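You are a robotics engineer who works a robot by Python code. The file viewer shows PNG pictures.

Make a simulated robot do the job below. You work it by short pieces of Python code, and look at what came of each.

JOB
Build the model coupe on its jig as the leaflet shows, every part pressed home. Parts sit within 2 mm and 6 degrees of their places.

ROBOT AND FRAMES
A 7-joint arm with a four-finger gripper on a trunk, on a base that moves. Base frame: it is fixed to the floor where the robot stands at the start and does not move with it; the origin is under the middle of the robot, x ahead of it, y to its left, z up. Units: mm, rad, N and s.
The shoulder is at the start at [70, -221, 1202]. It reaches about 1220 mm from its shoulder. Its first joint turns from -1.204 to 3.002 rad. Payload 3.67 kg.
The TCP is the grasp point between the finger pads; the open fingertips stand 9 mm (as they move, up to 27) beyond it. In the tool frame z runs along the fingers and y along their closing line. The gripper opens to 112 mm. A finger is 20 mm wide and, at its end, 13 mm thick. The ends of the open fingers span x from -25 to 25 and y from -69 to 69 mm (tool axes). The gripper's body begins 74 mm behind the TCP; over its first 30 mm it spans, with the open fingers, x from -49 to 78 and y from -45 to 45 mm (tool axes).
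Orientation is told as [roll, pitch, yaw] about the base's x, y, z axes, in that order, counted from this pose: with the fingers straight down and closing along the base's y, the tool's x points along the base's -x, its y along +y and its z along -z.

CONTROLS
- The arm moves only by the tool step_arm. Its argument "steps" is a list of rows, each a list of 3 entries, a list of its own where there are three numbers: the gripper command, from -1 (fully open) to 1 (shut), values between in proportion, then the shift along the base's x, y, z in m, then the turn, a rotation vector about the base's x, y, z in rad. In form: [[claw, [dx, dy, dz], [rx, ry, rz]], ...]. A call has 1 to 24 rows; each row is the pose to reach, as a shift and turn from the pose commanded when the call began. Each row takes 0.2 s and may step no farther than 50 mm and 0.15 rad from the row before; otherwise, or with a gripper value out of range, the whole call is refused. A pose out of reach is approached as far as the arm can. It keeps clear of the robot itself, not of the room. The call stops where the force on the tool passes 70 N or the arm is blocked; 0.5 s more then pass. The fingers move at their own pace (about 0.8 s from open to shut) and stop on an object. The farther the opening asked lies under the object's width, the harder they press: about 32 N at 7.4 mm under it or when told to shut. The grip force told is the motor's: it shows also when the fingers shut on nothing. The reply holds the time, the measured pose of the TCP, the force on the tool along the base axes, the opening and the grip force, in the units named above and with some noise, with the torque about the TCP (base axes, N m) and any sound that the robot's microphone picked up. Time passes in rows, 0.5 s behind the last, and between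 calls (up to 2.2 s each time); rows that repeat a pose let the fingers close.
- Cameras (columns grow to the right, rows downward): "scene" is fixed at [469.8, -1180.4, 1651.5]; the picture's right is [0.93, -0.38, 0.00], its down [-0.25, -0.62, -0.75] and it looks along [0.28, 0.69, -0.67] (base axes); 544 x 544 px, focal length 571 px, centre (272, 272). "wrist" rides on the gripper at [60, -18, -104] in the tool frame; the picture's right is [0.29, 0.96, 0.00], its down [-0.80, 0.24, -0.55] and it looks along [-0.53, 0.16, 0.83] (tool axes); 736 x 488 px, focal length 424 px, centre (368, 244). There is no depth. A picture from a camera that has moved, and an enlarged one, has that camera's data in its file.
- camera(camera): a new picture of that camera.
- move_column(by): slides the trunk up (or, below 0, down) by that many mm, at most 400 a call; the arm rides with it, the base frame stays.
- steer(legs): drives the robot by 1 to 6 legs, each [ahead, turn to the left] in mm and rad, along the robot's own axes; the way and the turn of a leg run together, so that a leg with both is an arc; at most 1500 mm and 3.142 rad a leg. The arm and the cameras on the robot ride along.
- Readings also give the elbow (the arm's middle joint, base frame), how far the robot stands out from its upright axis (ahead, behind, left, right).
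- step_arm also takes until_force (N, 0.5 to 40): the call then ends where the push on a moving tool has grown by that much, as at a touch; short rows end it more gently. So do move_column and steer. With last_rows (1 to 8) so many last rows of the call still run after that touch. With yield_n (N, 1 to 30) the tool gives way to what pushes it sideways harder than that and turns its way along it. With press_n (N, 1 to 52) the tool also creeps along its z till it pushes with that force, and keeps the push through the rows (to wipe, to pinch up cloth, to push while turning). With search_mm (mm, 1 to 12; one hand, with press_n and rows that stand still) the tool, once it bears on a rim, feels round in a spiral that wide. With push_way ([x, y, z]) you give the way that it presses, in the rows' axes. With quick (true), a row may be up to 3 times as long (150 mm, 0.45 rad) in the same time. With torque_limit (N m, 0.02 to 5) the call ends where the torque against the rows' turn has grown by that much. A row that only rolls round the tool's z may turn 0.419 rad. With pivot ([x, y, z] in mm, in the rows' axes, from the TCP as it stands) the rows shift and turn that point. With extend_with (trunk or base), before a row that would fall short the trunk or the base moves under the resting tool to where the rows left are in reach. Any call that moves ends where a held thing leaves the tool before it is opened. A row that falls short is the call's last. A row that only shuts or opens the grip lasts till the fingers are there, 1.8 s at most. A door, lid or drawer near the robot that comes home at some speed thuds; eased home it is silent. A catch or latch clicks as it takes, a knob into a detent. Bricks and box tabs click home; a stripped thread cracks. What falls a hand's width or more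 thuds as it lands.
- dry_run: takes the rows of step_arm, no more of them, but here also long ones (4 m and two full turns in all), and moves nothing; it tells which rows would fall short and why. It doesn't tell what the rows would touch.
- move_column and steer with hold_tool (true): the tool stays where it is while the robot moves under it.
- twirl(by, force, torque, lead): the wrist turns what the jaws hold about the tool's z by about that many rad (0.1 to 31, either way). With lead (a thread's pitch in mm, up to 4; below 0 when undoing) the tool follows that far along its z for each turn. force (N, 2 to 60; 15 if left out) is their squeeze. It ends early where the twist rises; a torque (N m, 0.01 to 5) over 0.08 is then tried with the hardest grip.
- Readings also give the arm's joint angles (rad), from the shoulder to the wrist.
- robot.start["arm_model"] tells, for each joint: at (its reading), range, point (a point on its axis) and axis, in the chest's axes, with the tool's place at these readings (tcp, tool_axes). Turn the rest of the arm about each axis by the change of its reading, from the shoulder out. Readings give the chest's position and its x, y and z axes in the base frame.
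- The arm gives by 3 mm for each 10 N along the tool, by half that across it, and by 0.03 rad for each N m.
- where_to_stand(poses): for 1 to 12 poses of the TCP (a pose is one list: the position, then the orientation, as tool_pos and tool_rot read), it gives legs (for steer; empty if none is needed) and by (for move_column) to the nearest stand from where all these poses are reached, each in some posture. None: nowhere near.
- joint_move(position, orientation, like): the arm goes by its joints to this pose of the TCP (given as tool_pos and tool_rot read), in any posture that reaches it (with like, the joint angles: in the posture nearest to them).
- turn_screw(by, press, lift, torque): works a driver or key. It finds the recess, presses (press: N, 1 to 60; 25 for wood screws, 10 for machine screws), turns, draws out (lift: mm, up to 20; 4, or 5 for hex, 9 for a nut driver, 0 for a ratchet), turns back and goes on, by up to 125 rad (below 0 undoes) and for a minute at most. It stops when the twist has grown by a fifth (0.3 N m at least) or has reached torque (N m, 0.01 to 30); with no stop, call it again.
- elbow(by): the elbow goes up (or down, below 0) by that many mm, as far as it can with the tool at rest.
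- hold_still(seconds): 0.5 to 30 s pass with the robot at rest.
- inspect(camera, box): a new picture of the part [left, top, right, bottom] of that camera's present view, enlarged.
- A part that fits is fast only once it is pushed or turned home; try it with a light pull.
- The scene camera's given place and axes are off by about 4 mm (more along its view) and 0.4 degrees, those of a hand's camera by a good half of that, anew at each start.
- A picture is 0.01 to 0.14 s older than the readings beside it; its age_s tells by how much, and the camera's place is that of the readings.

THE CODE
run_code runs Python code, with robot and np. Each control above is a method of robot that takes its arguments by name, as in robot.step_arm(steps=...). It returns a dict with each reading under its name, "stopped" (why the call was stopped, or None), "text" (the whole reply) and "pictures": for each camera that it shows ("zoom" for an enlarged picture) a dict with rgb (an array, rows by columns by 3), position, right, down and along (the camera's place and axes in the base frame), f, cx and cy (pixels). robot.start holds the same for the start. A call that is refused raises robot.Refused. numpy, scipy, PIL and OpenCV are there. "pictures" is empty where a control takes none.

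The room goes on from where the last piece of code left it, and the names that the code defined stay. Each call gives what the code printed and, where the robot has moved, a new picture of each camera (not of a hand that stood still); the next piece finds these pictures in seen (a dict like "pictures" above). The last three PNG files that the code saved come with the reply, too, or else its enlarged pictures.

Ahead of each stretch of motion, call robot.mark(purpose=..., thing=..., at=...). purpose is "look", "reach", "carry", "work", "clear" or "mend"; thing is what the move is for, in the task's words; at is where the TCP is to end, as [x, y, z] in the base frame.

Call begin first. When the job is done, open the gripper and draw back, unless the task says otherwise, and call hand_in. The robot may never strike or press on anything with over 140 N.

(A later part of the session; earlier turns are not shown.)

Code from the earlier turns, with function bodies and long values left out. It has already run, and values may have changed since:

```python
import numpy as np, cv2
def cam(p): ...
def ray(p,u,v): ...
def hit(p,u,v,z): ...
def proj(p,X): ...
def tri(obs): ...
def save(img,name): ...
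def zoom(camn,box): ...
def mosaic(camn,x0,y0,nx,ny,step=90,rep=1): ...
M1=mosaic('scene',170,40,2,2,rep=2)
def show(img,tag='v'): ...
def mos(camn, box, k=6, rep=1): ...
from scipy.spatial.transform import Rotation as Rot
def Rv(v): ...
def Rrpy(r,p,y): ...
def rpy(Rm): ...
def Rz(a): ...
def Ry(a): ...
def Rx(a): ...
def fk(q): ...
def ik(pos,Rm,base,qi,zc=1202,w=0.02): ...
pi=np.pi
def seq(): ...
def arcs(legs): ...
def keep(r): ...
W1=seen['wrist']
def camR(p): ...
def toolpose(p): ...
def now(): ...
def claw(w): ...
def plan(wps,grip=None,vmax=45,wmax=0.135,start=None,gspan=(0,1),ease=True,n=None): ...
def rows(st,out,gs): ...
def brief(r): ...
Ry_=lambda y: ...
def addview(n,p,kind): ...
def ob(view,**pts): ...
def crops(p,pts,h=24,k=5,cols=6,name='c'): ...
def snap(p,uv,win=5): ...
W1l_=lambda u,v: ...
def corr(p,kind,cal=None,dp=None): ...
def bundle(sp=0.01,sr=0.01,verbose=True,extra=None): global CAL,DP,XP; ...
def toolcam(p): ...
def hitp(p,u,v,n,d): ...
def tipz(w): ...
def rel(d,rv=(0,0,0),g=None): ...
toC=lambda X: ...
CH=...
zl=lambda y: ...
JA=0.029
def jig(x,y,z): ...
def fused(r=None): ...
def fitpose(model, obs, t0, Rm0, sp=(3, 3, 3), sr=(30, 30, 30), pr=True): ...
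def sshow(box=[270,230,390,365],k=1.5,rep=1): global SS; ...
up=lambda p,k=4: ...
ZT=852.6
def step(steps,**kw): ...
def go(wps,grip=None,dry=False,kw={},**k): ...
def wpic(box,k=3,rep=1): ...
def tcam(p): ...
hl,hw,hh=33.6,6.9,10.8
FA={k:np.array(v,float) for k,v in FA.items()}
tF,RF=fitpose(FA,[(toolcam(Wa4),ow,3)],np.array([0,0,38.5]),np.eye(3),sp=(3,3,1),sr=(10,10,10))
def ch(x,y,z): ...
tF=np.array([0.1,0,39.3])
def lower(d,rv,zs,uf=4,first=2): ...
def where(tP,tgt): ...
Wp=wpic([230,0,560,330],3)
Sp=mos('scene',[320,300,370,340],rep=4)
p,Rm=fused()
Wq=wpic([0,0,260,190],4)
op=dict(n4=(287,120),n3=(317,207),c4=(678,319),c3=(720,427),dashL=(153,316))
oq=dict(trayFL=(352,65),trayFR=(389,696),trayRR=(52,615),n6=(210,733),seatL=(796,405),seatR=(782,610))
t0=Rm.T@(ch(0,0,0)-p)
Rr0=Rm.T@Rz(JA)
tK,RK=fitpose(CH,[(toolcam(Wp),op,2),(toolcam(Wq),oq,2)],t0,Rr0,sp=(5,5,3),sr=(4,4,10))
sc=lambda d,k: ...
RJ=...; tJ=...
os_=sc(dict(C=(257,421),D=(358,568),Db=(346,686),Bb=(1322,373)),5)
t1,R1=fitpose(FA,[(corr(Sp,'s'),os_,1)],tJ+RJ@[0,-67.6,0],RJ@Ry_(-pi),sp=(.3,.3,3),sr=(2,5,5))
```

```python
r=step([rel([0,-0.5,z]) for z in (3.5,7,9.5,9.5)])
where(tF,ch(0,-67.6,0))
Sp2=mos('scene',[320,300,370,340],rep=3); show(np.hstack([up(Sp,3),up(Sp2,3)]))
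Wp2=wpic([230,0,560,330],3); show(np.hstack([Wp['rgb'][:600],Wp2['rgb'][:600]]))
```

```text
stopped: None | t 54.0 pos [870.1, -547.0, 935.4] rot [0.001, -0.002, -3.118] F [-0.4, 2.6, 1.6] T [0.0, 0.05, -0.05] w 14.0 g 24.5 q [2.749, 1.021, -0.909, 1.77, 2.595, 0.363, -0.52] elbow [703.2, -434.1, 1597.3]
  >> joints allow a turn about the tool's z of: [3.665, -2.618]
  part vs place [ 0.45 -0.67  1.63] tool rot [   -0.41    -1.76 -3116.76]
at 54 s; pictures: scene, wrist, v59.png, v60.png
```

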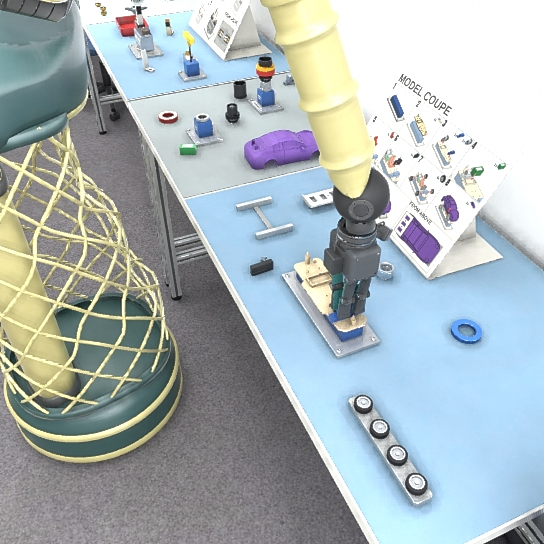

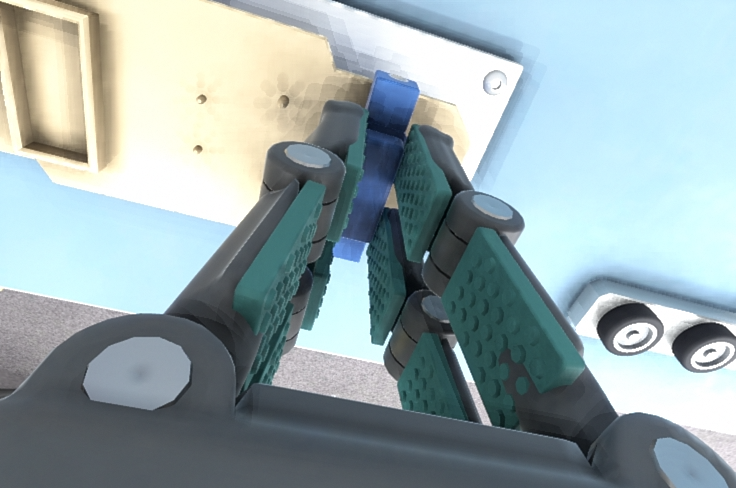

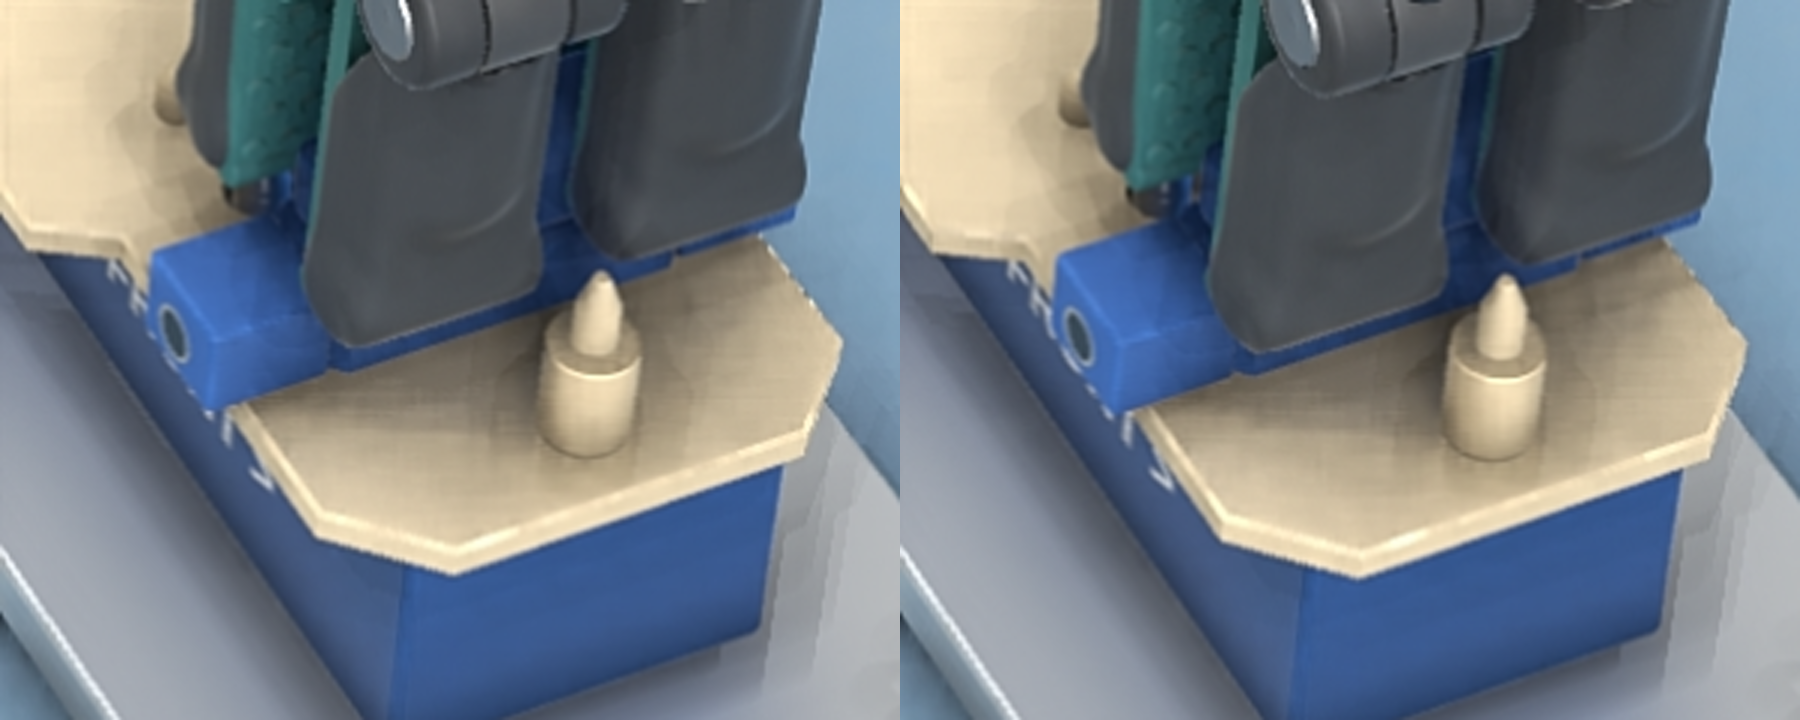

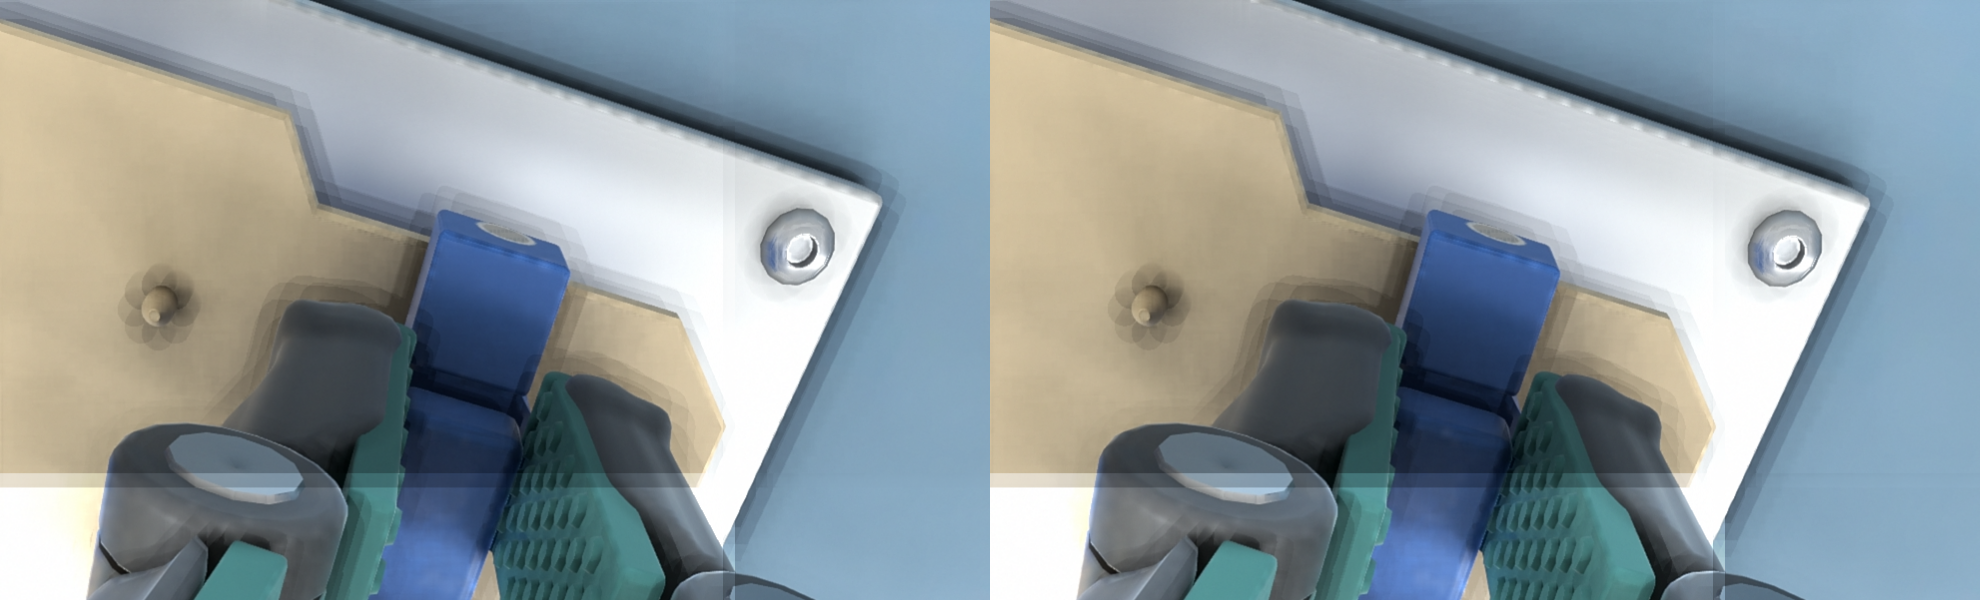

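```python
r=step([rel([0,0.6,z]) for z in (2.6,2.6)])
where(tF,ch(0,-67.6,0))
Sp2=mos('scene',[320,300,370,340],rep=3); show(np.hstack([up(Sp,3),up(Sp2,3)]))
Wp2=wpic([230,0,560,330],3); show(np.hstack([Wp['rgb'][:600],Wp2['rgb'][:600]]))
```

```text
stopped: None | t 54.6 pos [869.5, -547.0, 936.2] rot [-0.006, -0.002, -3.118] F [-0.4, 3.0, -1.2] T [0.09, 0.04, -0.06] w 14.0 g 23.8 q [2.754, 1.005, -0.915, 1.791, 2.597, 0.354, -0.515] elbow [703.5, -426.4, 1606.1]
  >> joints allow a turn about the tool's z of: [3.665, -2.618]
  part vs place [ 0.94 -0.19  2.09] tool rot [   -5.6     -2.4  -3117.79]
at 55 s; pictures: scene, wrist, v61.png, v62.png
```

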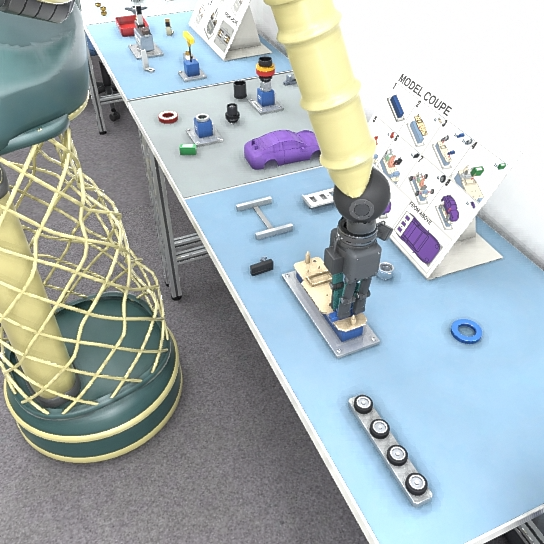

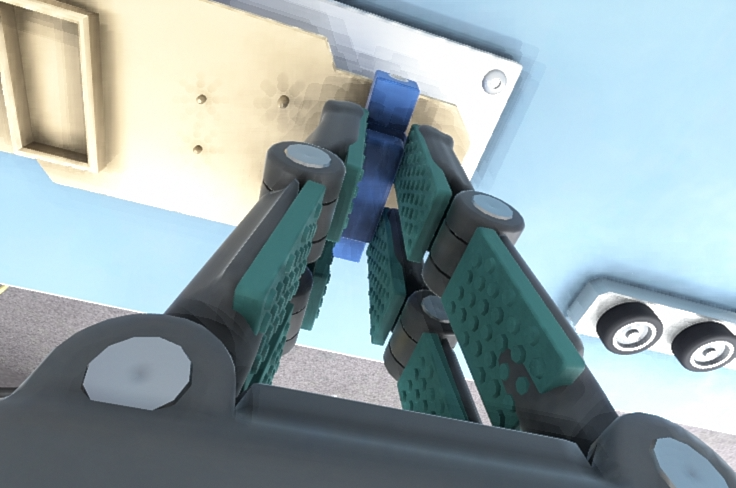

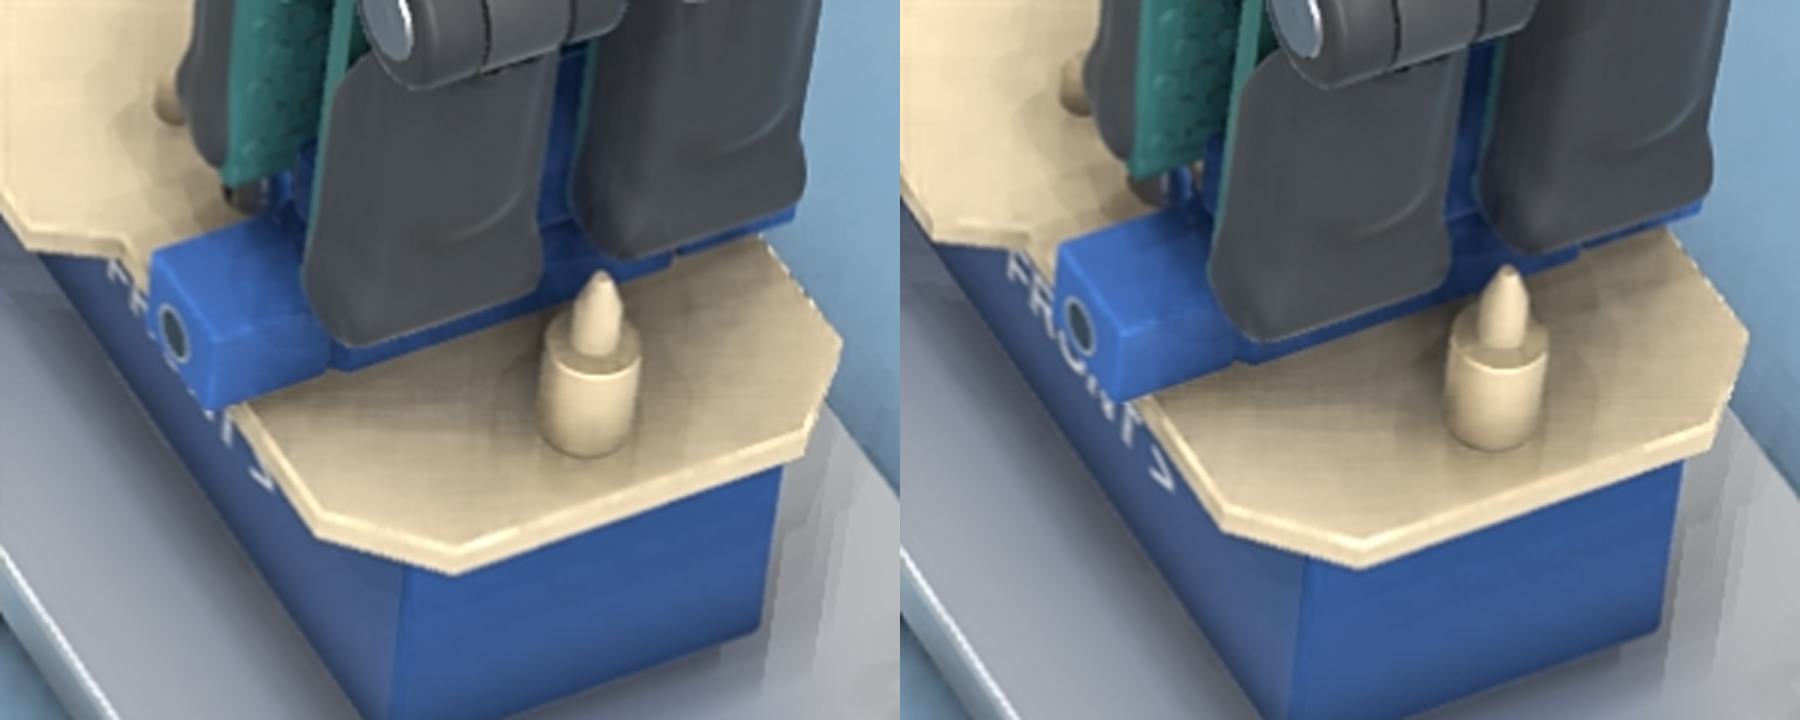

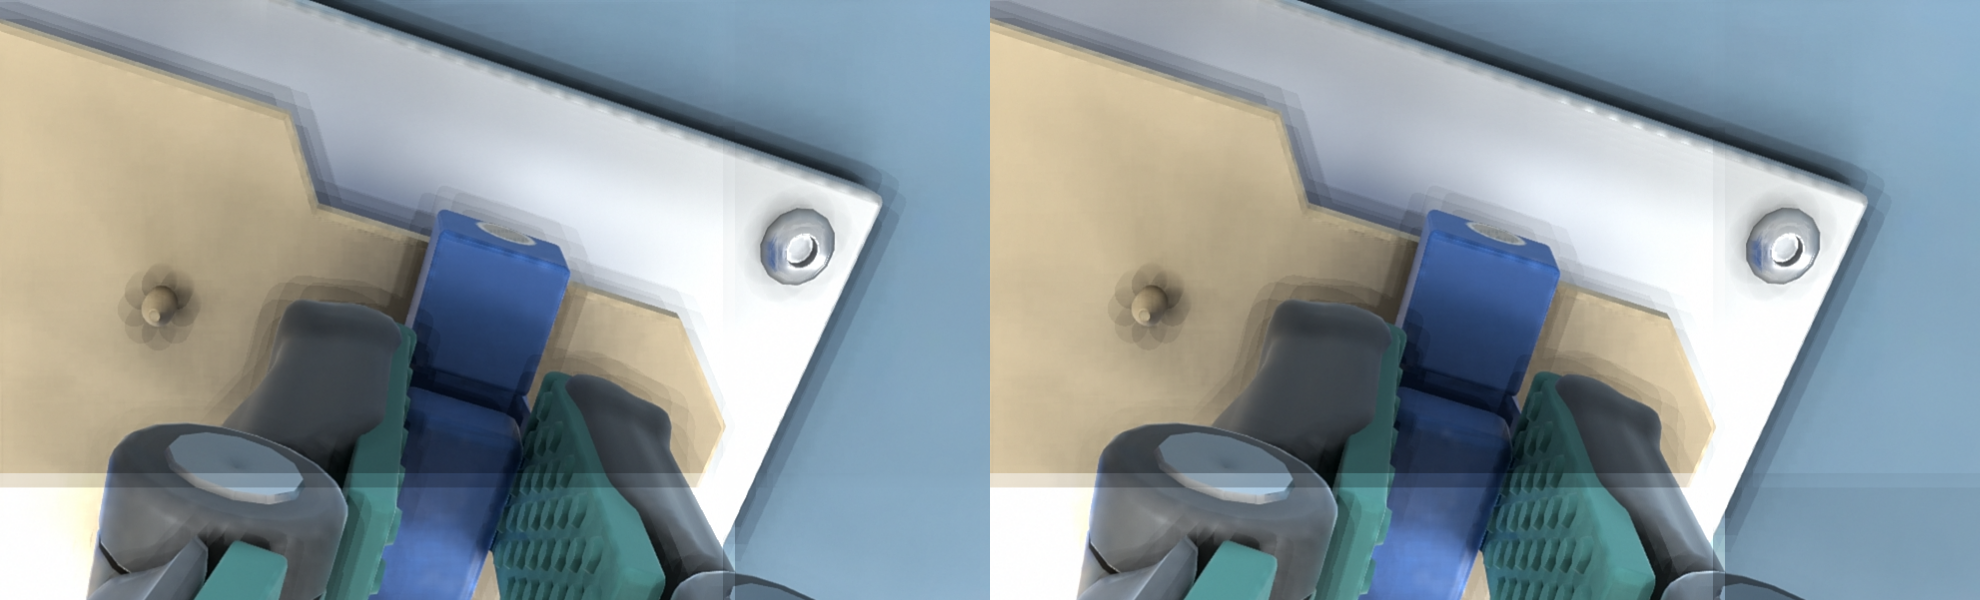

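```python
q=corr(M1,'s')
print('wall',hit(q,790,182,ZT),hit(q,1075,420,ZT),hit(q,800,178,ZT))
cW1=corr(W1,'w'); print('wall in W1',hit(cW1,357,303,ZT),hit(cW1,500,362,ZT),hit(cW1,350,300,ZT))
b=hit(q,575,385,ZT+8); print('finished base',b); 
for zz in (980,1000,1020): print(hit(q,572,115,zz))
print('yring',hit(q,884,345,ZT+5))
Sra=mos('scene',[275,65,311,95],rep=3); show(up(Sra,5))
```

```text
wall [1299.01  609.16  852.6 ] [1308.59  272.    852.6 ] [1306.79  612.26  852.6 ]
wall in W1 [1318.12   14.41  852.6 ] [1315.48  258.53  852.6 ] [1318.06    3.63  852.6 ]
finished base [1079.49  392.65  860.6 ]
[1099.77  444.43  980.  ]
[1081.06  396.01 1000.  ]
[1062.36  347.6  1020.  ]
yring [1251.01  380.37  857.6 ]
at 55 s; pictures: v63.png
```

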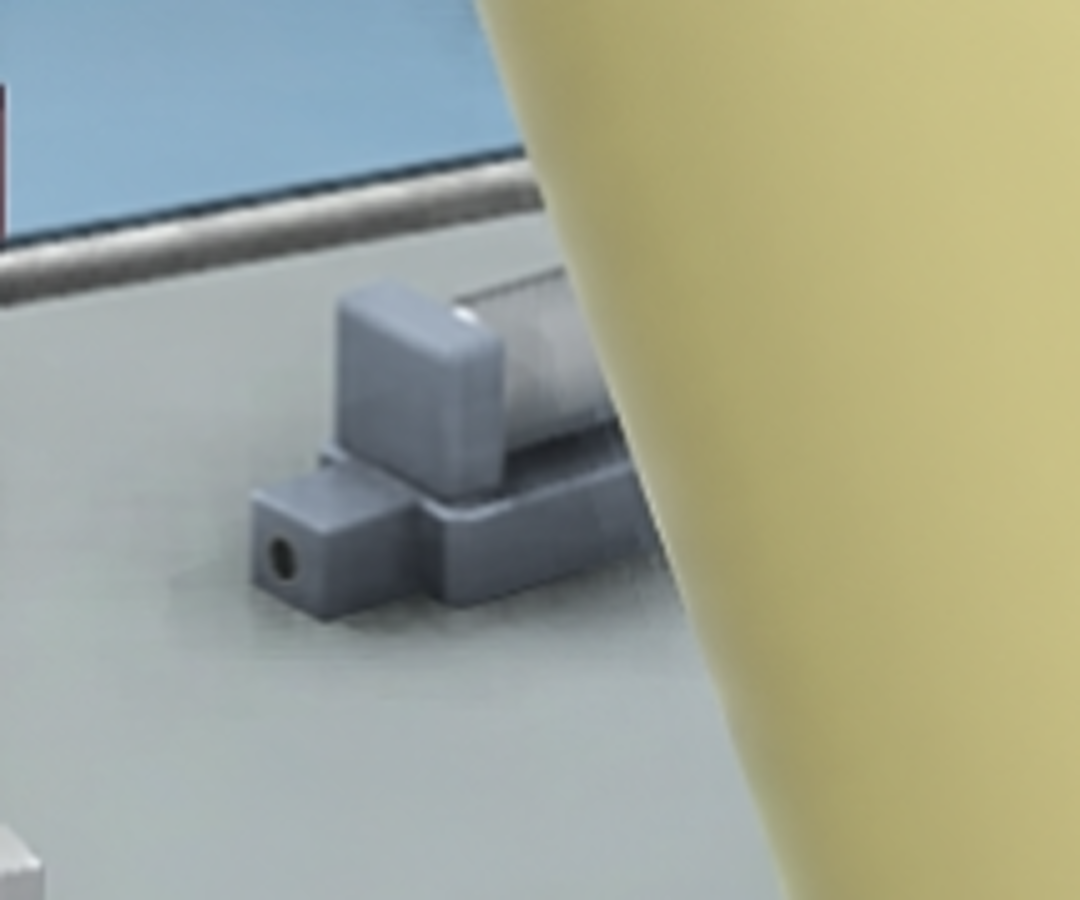

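```python
robot.mark(purpose='clear',thing='front axle',at=[869,-540,990])
r=step([rel([0,0.6,-2]),rel([0,0.6,-2],g=claw(14)),rel([0,0.8,-1.5],g=claw(23)),rel([0,0.8,5],g=claw(24)),rel([0,1,25],g=claw(26)),rel([0,8,55],g=claw(32))])
Wf=wpic([0,0,560,330],3); show(Wf['rgb'])
ra=np.array([1229,527.]); 
for yaw in (0.23-1.5*pi,0.23-0.5*pi):
    y0=-3.11
    wp=[([930,-250,1040],Ry_(y0+(yaw-y0)*.3)),([1120,250,1075],Ry_(y0+(yaw-y0)*.75)),([1215,490,1040],Ry_(yaw)),([*ra,945],Ry_(yaw)),([*ra,890],Ry_(yaw))]
    print(yaw); go(wp,dry=True)
```

```text
stopped: None | t 57.4 pos [870.3, -541.1, 990.5] rot [0.0, -0.003, -3.118] F [0.2, -0.6, 0.0] T [-0.02, -0.01, -0.01] w 31.7 g 0.1 q [2.845, 0.935, -0.965, 1.826, 2.618, 0.412, -0.531] elbow [688.9, -413.3, 1642.5]
  >> joints allow a turn about the tool's z of: [3.665, -2.618]
-4.482388980384689
31 rows: every row is in reach
-1.3407963267948966
31 rows: every row is in reach
at 57 s; pictures: scene, wrist, v64.png
```

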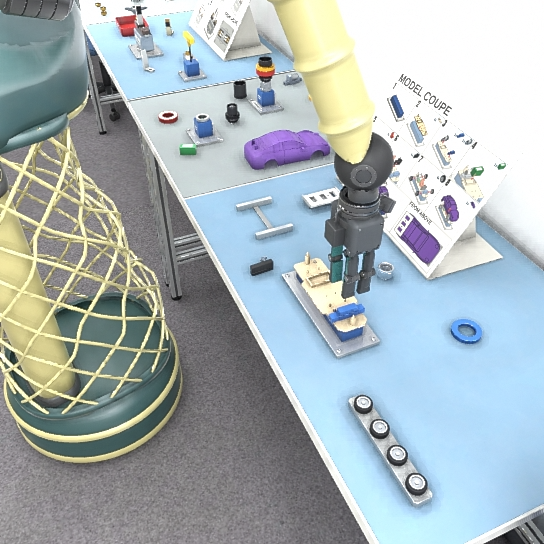

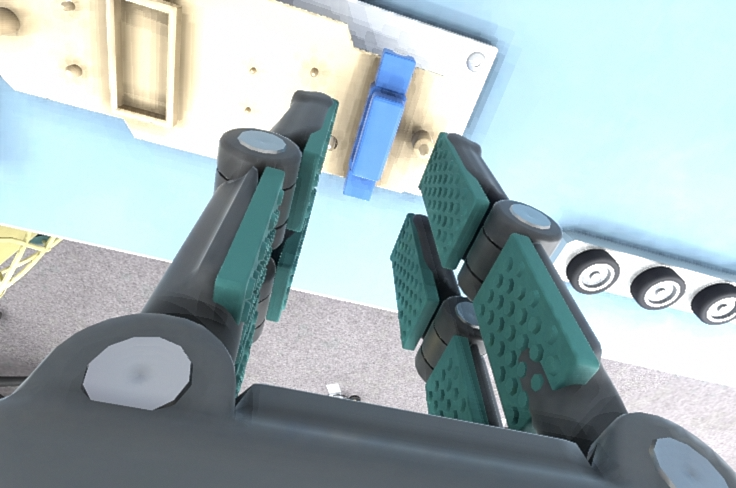

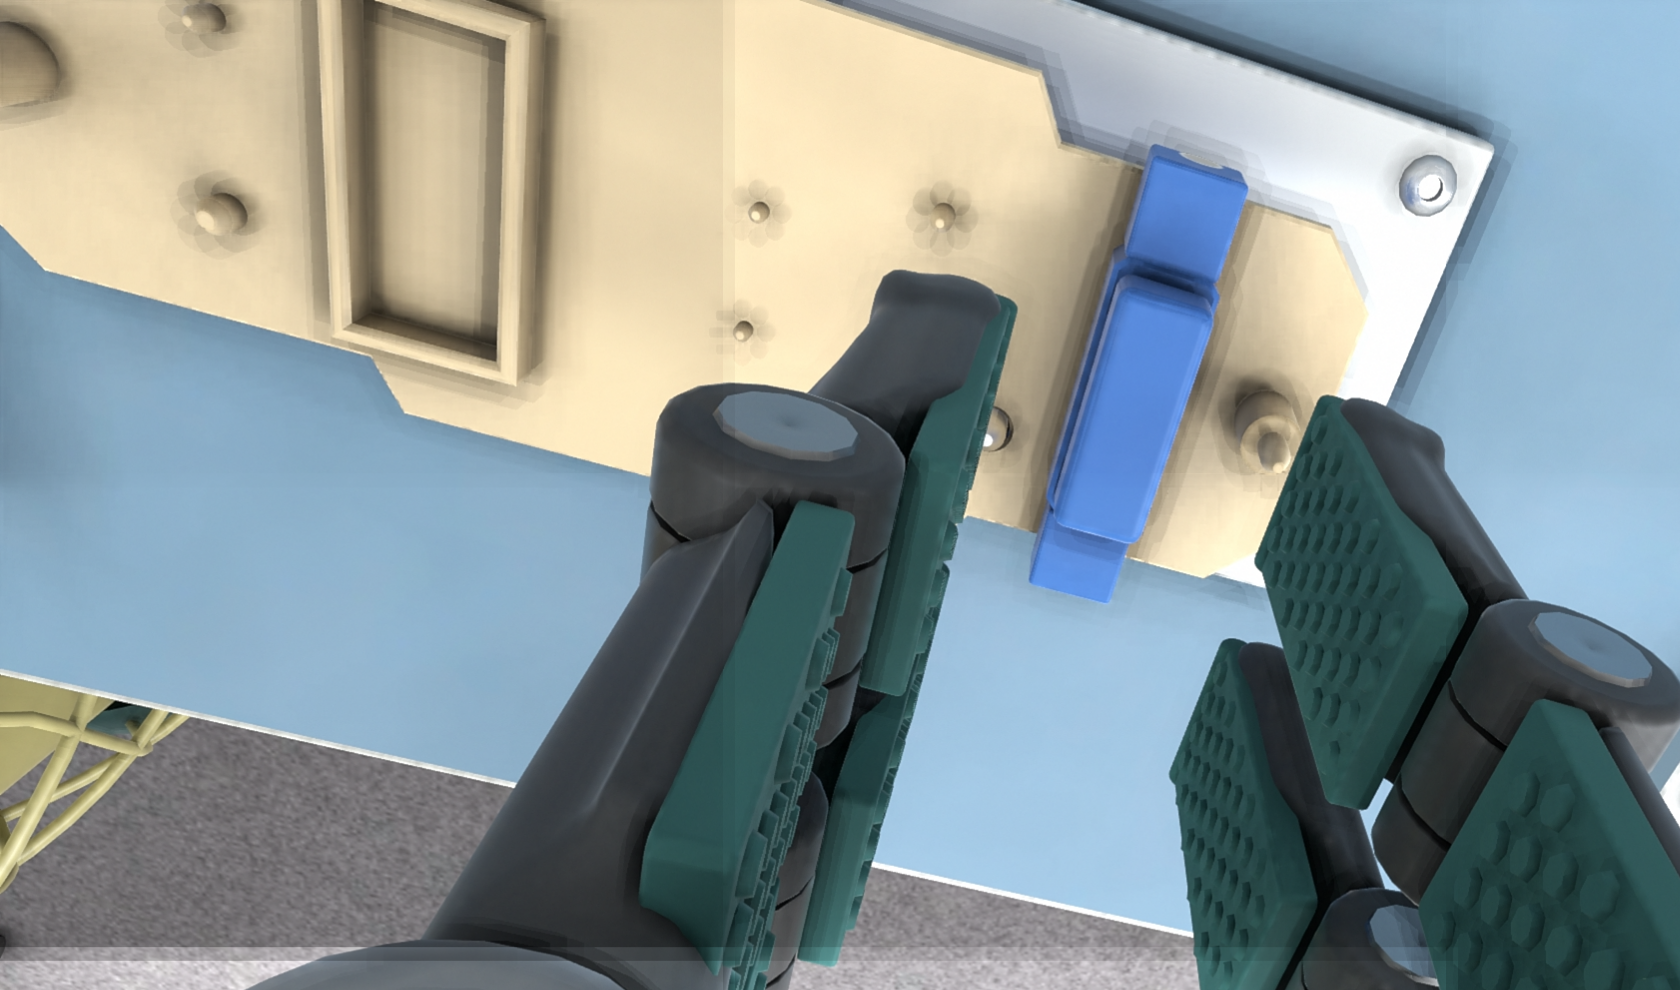

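```python
Wr2=wpic([550,230,736,340],5)
yaw=0.23-1.5*pi; y0=-3.11
wp=[([930,-250,1040],Ry_(y0+(yaw-y0)*.3)),([1120,250,1075],Ry_(y0+(yaw-y0)*.75)),([1215,490,1040],Ry_(yaw)),([*ra,945],Ry_(yaw))]
robot.mark(purpose='reach',thing='rear axle',at=[1229,527,890])
r=go(wp,grip=claw(56),vmax=48)
Wb=wpic([270,20,520,250],5); show(Wb['rgb']); Sra=mos('scene',[275,65,311,95],rep=3); show(up(Sra,5))
```

```text
stopped: None | t 61.7 pos [1031.2, 41.1, 1070.0] rot [0.0, 0.005, 2.406] F [-0.1, 0.7, 0.0] T [-0.03, -0.02, -0.03] w 43.6 g 0.0 q [2.424, 0.279, 0.03, 2.124, 2.438, 0.365, 1.464] elbow [868.0, -69.6, 1729.2]
  >> joints allow a turn about the tool's z of: [1.92, -4.887]
  stopped: None | t 65.4 pos [1229.2, 528.6, 947.1] rot [0.004, 0.003, 1.8] F [0.0, -1.0, -0.6] T [0.01, -0.02, 0.03] w 55.8 g 0.0 q [1.686, -0.168, 0.63, 0.855, 2.4, 1.004, 2.276] elbow [960.4, 206.9, 1405.5]
  >> joints allow a turn about the tool's z of: [0.873, -5.411]
  true [1229.37  528.81  947.12] [   3.8    1.7 1799.5] mrad; err [0.37 1.81 2.12] [-2.55  3.31 -1.3 ]
at 65 s; pictures: scene, wrist, v65.png, v66.png
```

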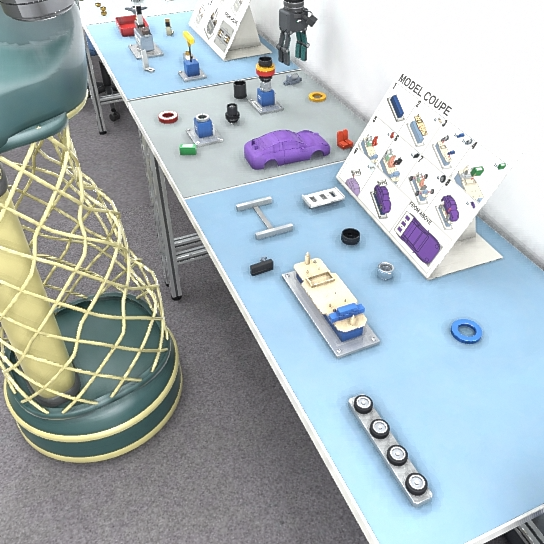

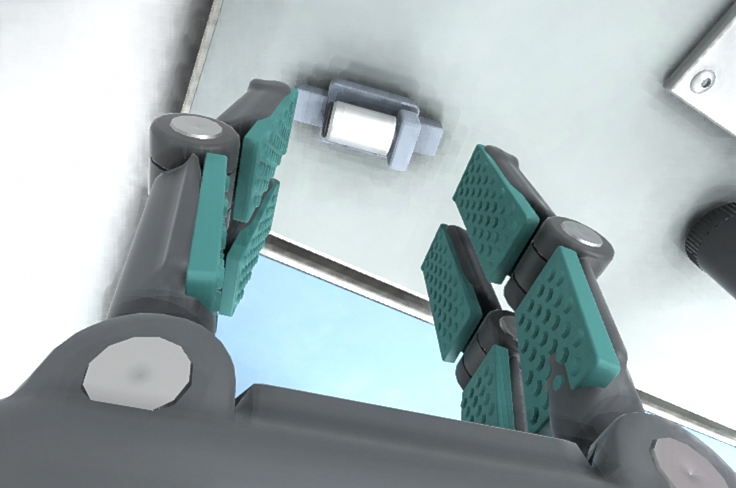

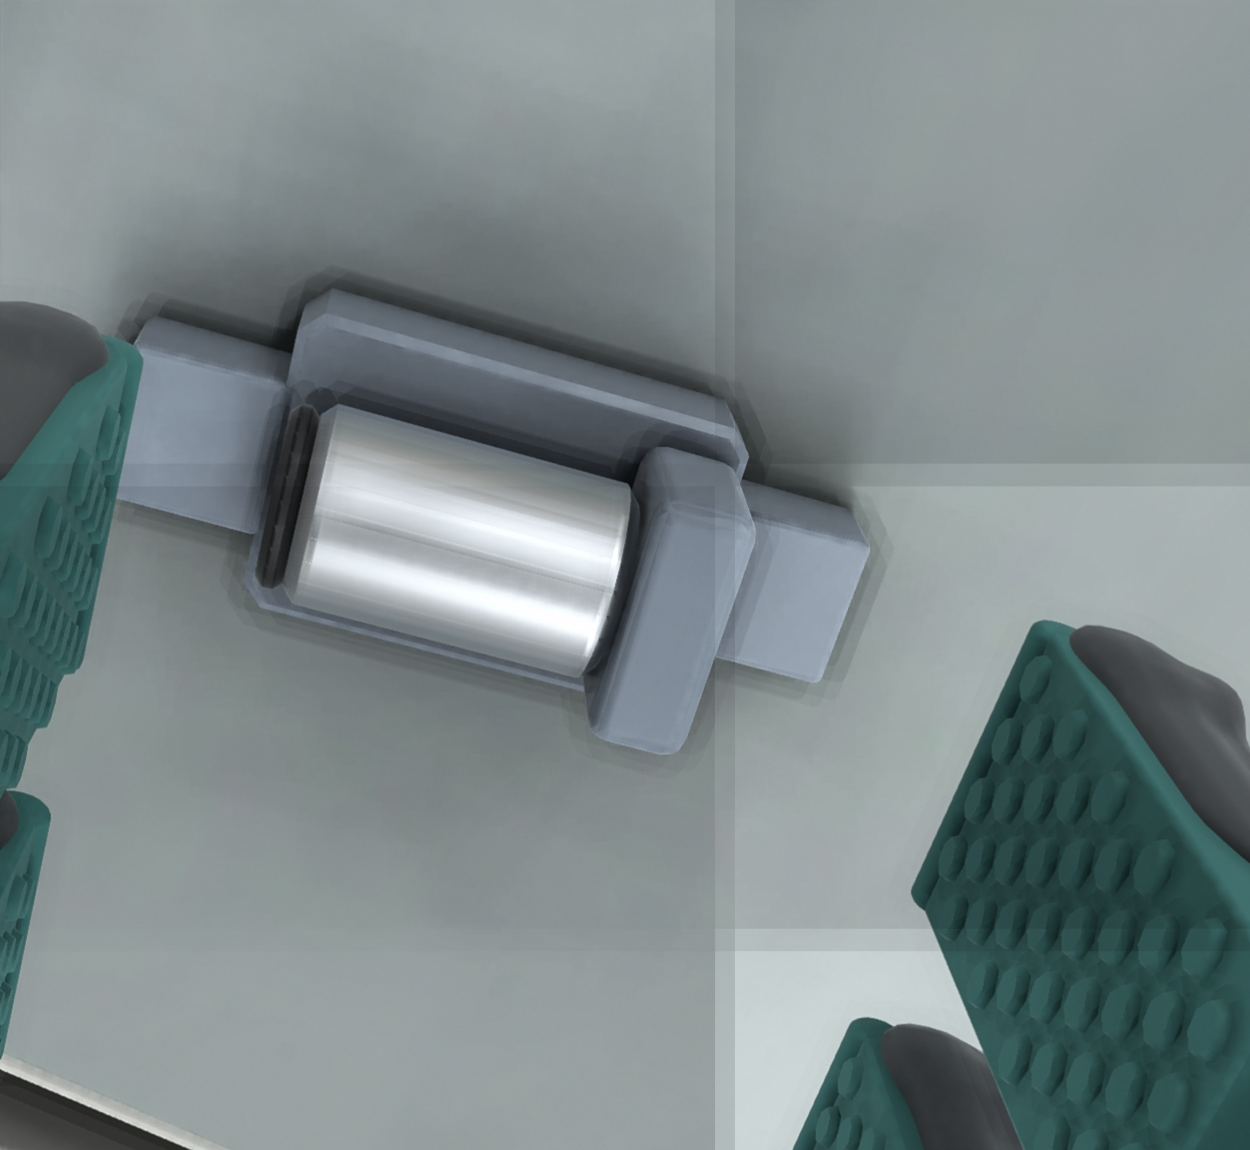

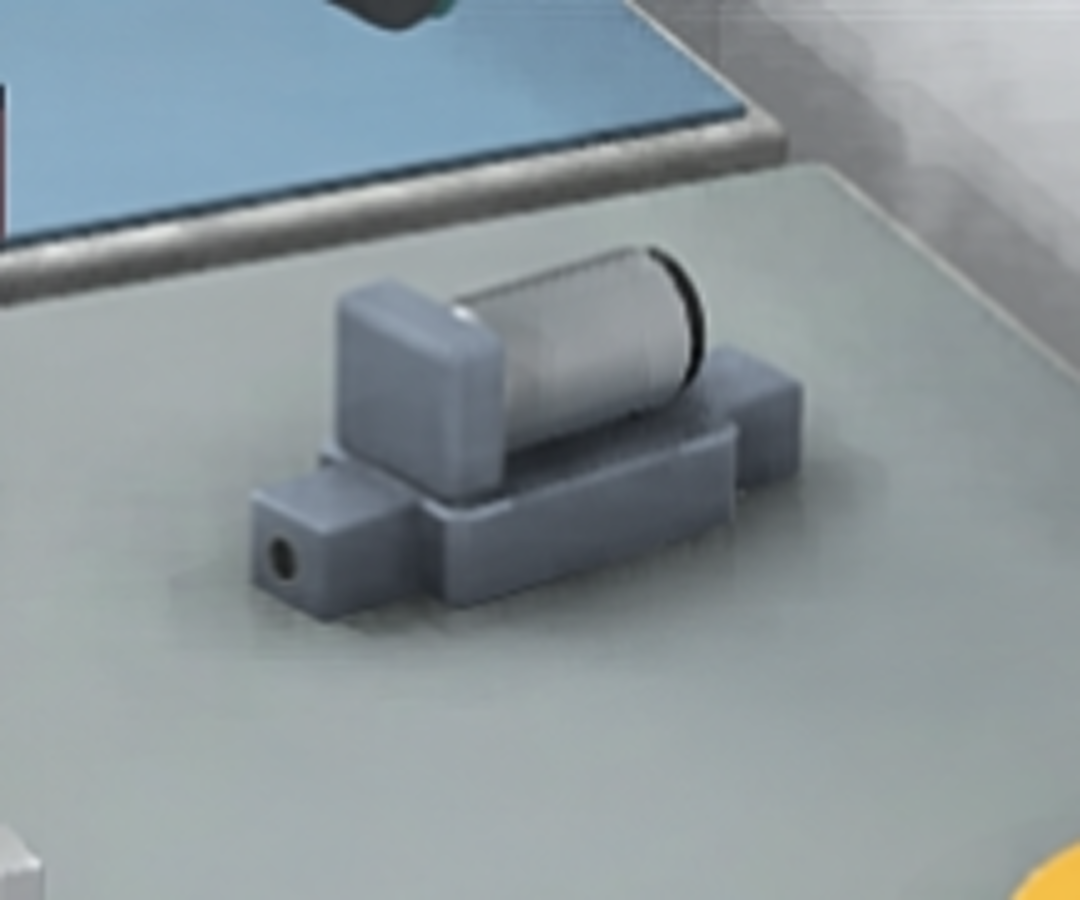

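```python
qb=corr(Wb,'w'); qs=corr(Sra,'s')
RA={'Ab':[-hl,-hw,0],'A':[-hl,-hw,hh],'B':[-hl,hw,hh],'Bb':[-hl,hw,0],'Cb':[hl,-hw,0],'C':[hl,-hw,hh],'D':[hl,hw,hh]}; RA={k:np.array(v,float) for k,v in RA.items()}
ow=dict(Ab=(855,510),A=(871,545),B=(819,685),Cb=(149,316)); os_=sc(dict(Ab=(325,620),A=(323,533),B=(251,497),Bb=(251,586),C=(803,385),Cb=(801,473),D=(727,346)),5)
tR,RR=fitpose(RA,[(qb,ow,2)],np.array([1229,527,ZT]),Rz(0.23),sp=(10,10,1),sr=(1,1,100)); print(tR,Rot.from_matrix(RR).as_rotvec())
tR2,RR2=fitpose(RA,[(qs,os_,1)],np.array([1229,527,tR[2]]),Rz(0.23),sp=(10,10,.1),sr=(1,1,100)); print(tR2,Rot.from_matrix(RR2).as_rotvec())
def loc(q,t,Rm):
    o=dict(q); o['position']=Rm.T@(q['position']-t)
    for k in ('right','down','along'): o[k]=Rm.T@q[k]
    return o
lb=loc(qb,tR,RR); ls=loc(qs,tR2,RR2)
print('base bottom',hit(lb,332,289,0),hit(lb,726,397,0),'top',hit(lb,326,320,9.5),hit(lb,260,606,9.5))
for h in (26,28,30): print('gear top',h,[hit(lb,*uv,h).round(1).tolist() for uv in ((664,497),(760,520),(676,757),(586,735))],hit(ls,456/5,354/5,h),hit(ls,337/5,297/5,h))
for h in (18,19,20): print('motor',h,[hit(lb,*uv,h).round(1).tolist() for uv in ((338,405),(291,598),(630,485),(581,676),(298,405),(257,578))])
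```

```text
d [ 0.16 -0.85  0.08  0.01  0.03 26.69] sd [0.15 0.15 0.51 1.   1.   3.07] res [-0.6 -0.8  0.3  0.3  0.1  0.4  0.2 -0. ]
[1229.16  526.15  852.68] [0.   0.   0.26]
d [-0.95 -1.39 -0.   -0.02 -0.03 17.87] sd [0.31 0.56 0.1  1.   0.99 9.34] res [-0.1  1.4  0.5 -0.1 -0.1 -1.2 -0.3 -0.1  0.  -0.3 -0.1  0.8  0.  -0.5]
[1228.05  525.61  852.68] [-0.   -0.    0.25]
base bottom [ 18.29 -13.39   0.  ] [-18.66 -13.54   0.  ] top [ 18.15 -12.91   9.5 ] [18.48 13.33  9.5 ]
gear top 26 [[-11.7, -10.4, 26.0], [-19.9, -10.7, 26.0], [-19.7, 11.1, 26.0], [-11.5, 11.2, 26.0]] [-14.95  -5.83  26.  ] [-16.06  14.43  26.  ]
gear top 28 [[-11.4, -11.0, 28.0], [-19.5, -11.2, 28.0], [-19.2, 10.3, 28.0], [-11.1, 10.4, 28.0]] [-17.89  -9.62  28.  ] [-19.    10.59  28.  ]
gear top 30 [[-11.0, -11.5, 30.0], [-19.1, -11.7, 30.0], [-18.8, 9.5, 30.0], [-10.8, 9.6, 30.0]] [-20.83 -13.4   30.  ] [-21.94   6.76  30.  ]
motor 18 [[15.6, -8.5, 18.0], [15.9, 8.7, 18.0], [-9.9, -8.5, 18.0], [-10.7, 9.1, 18.0], [18.8, -7.7, 18.0], [19.2, 7.7, 18.0]]
motor 19 [[15.6, -8.8, 19.0], [15.9, 8.4, 19.0], [-9.8, -8.7, 19.0], [-10.6, 8.7, 19.0], [18.8, -8.0, 19.0], [19.1, 7.4, 19.0]]
motor 20 [[15.6, -9.1, 20.0], [15.9, 8.0, 20.0], [-9.6, -9.0, 20.0], [-10.4, 8.3, 20.0], [18.8, -8.2, 20.0], [19.1, 7.0, 20.0]]
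at 65 s; pictures: none, as the robot has not moved
```

```python
ya=0.2555-1.5*pi
r=go([([1229.1,526.1,915],Ry_(ya)),([1229.1,526.1,896],Ry_(ya))],grip=claw(49),vmax=16)
p,Rm=fused(); d=(np.array([1229.1,526.1,888.3])-p)
r=step([rel(d*[.8,.8,.4]),rel(d*[.8,.8,.75]),rel(d*[.8,.8,1])],until_force=4)
print(fused()[0])
Wb2=wpic([270,40,520,300],4); show(Wb2['rgb'])
```

```text
stopped: None | t 66.8 pos [1229.4, 526.6, 896.7] rot [0.001, 0.007, 1.826] F [-0.1, -0.1, -0.2] T [-0.02, 0.03, 0.01] w 48.8 g 0.0 q [1.604, -0.182, 0.621, 0.787, 2.372, 0.988, 2.238] elbow [959.9, 214.5, 1364.7]
  >> joints allow a turn about the tool's z of: [0.873, -5.236]
  true [1229.46  526.5   896.53] [   1.7    6.8 1825.5] mrad; err [0.36 0.4  0.53] [-6.99 -0.06 -0.79]
  stopped: None | t 67.9 pos [1229.6, 525.3, 889.5] rot [0.001, 0.007, 1.826] F [0.2, 0.4, 0.2] T [0.02, -0.02, 0.02] w 48.8 g 0.1 q [1.592, -0.183, 0.62, 0.778, 2.368, 0.983, 2.236] elbow [959.1, 215.9, 1356.5]
  >> joints allow a turn about the tool's z of: [0.873, -5.236]
[1229.61  525.88  889.8 ]
at 68 s; pictures: scene, wrist, v67.png
```

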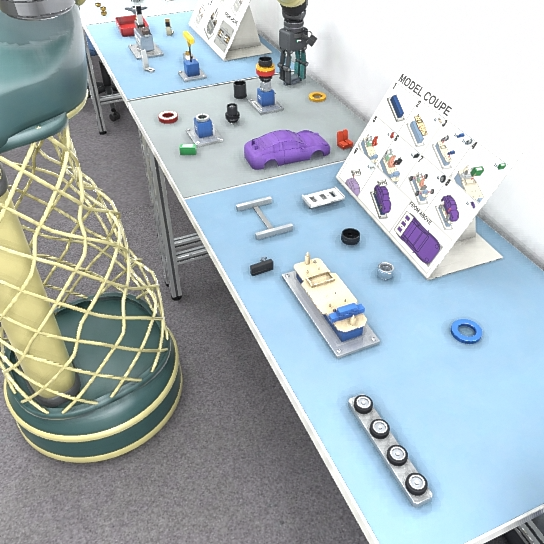

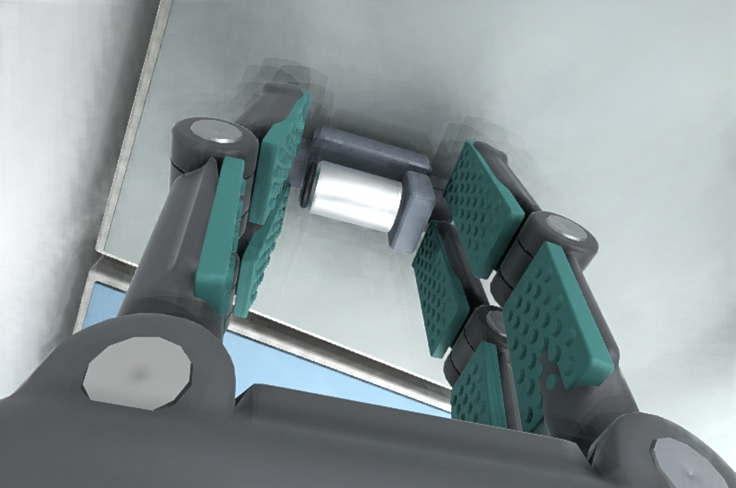

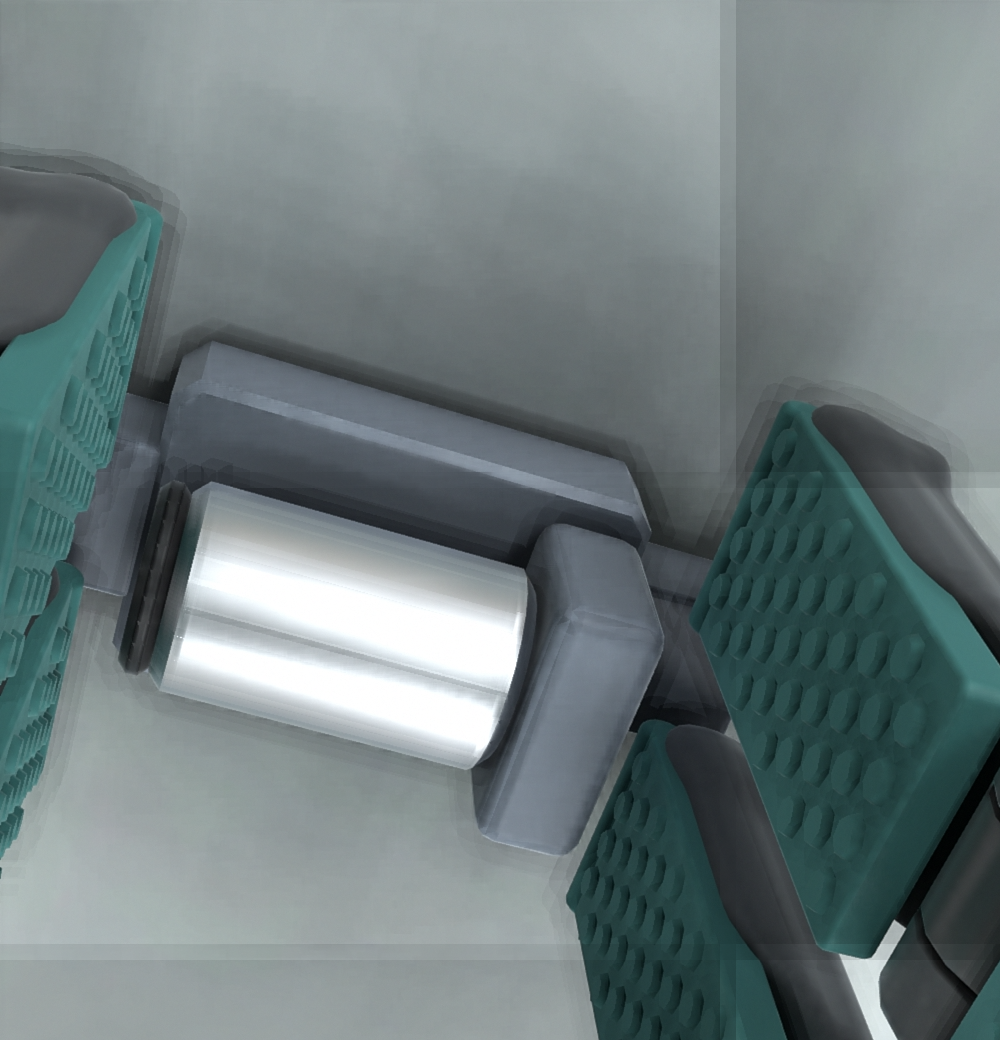

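```python
RA.update({k:np.array(v,float) for k,v in dict(b1=[18.45,-13.45,0],b2=[-18.45,-13.45,0],g1=[-11.3,-10.8,28],g2=[-19.4,-10.8,28],g3=[-19.4,10.8,28],g4=[-11.3,10.8,28],m1=[15.75,-8.6,18.5],m2=[15.75,8.6,18.5]).items()})
RRt0=Ry_(-1.5*pi).T
tt,RRt=fitpose(RA,[(toolcam(Wb2),dict(b1=(212,341),b2=(626,463),g3=(571,860),g4=(477,838),g2=(668,634),m1=(212,482),m2=(161,690)),3)],np.array([0,0,37.]),RRt0,sp=(3,3,.7),sr=(5,5,20)); print(tt)
p,Rm=fused(); d=Rm@np.array([tt[0]-0.3,tt[1]-0.5,1.0])*0.8; print(d)
r=step([rel(d,g=claw(42)),rel(d,g=claw(36)),rel(d,g=claw(28)),rel(d,g=claw(28))])
pg_ra,Rg_ra=fused(); print(pg_ra)
Wb3=wpic([270,40,520,300],4); show(Wb3['rgb'])
```

```text
d [-1.11  0.16 -0.31  0.37 -2.99 -6.8 ] sd [0.25 0.14 0.45 4.55 4.93 6.04] res [ 0.1  0.1 -0.4 -1.6 -0.2  0.9 -0.5  0.5 -0.   0.1 -0.1  1.7  1.2 -4.3]
[-1.11  0.16 36.69]
[-0.02  1.15 -0.81]
  stopped: None | t 69.7 pos [1228.1, 526.8, 888.3] rot [0.003, 0.007, 1.826] F [0.5, -0.9, 0.2] T [0.02, 0.01, 0.04] w 37.0 g 29.4 q [1.59, -0.185, 0.62, 0.775, 2.368, 0.984, 2.236] elbow [958.6, 218.7, 1358.0]
  >> mean force: [0.2, -0.08, 0.99]
  >> joints allow a turn about the tool's z of: [0.873, -5.236]
[1228.    526.33  888.52]
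at 70 s; pictures: scene, wrist, v68.png
```

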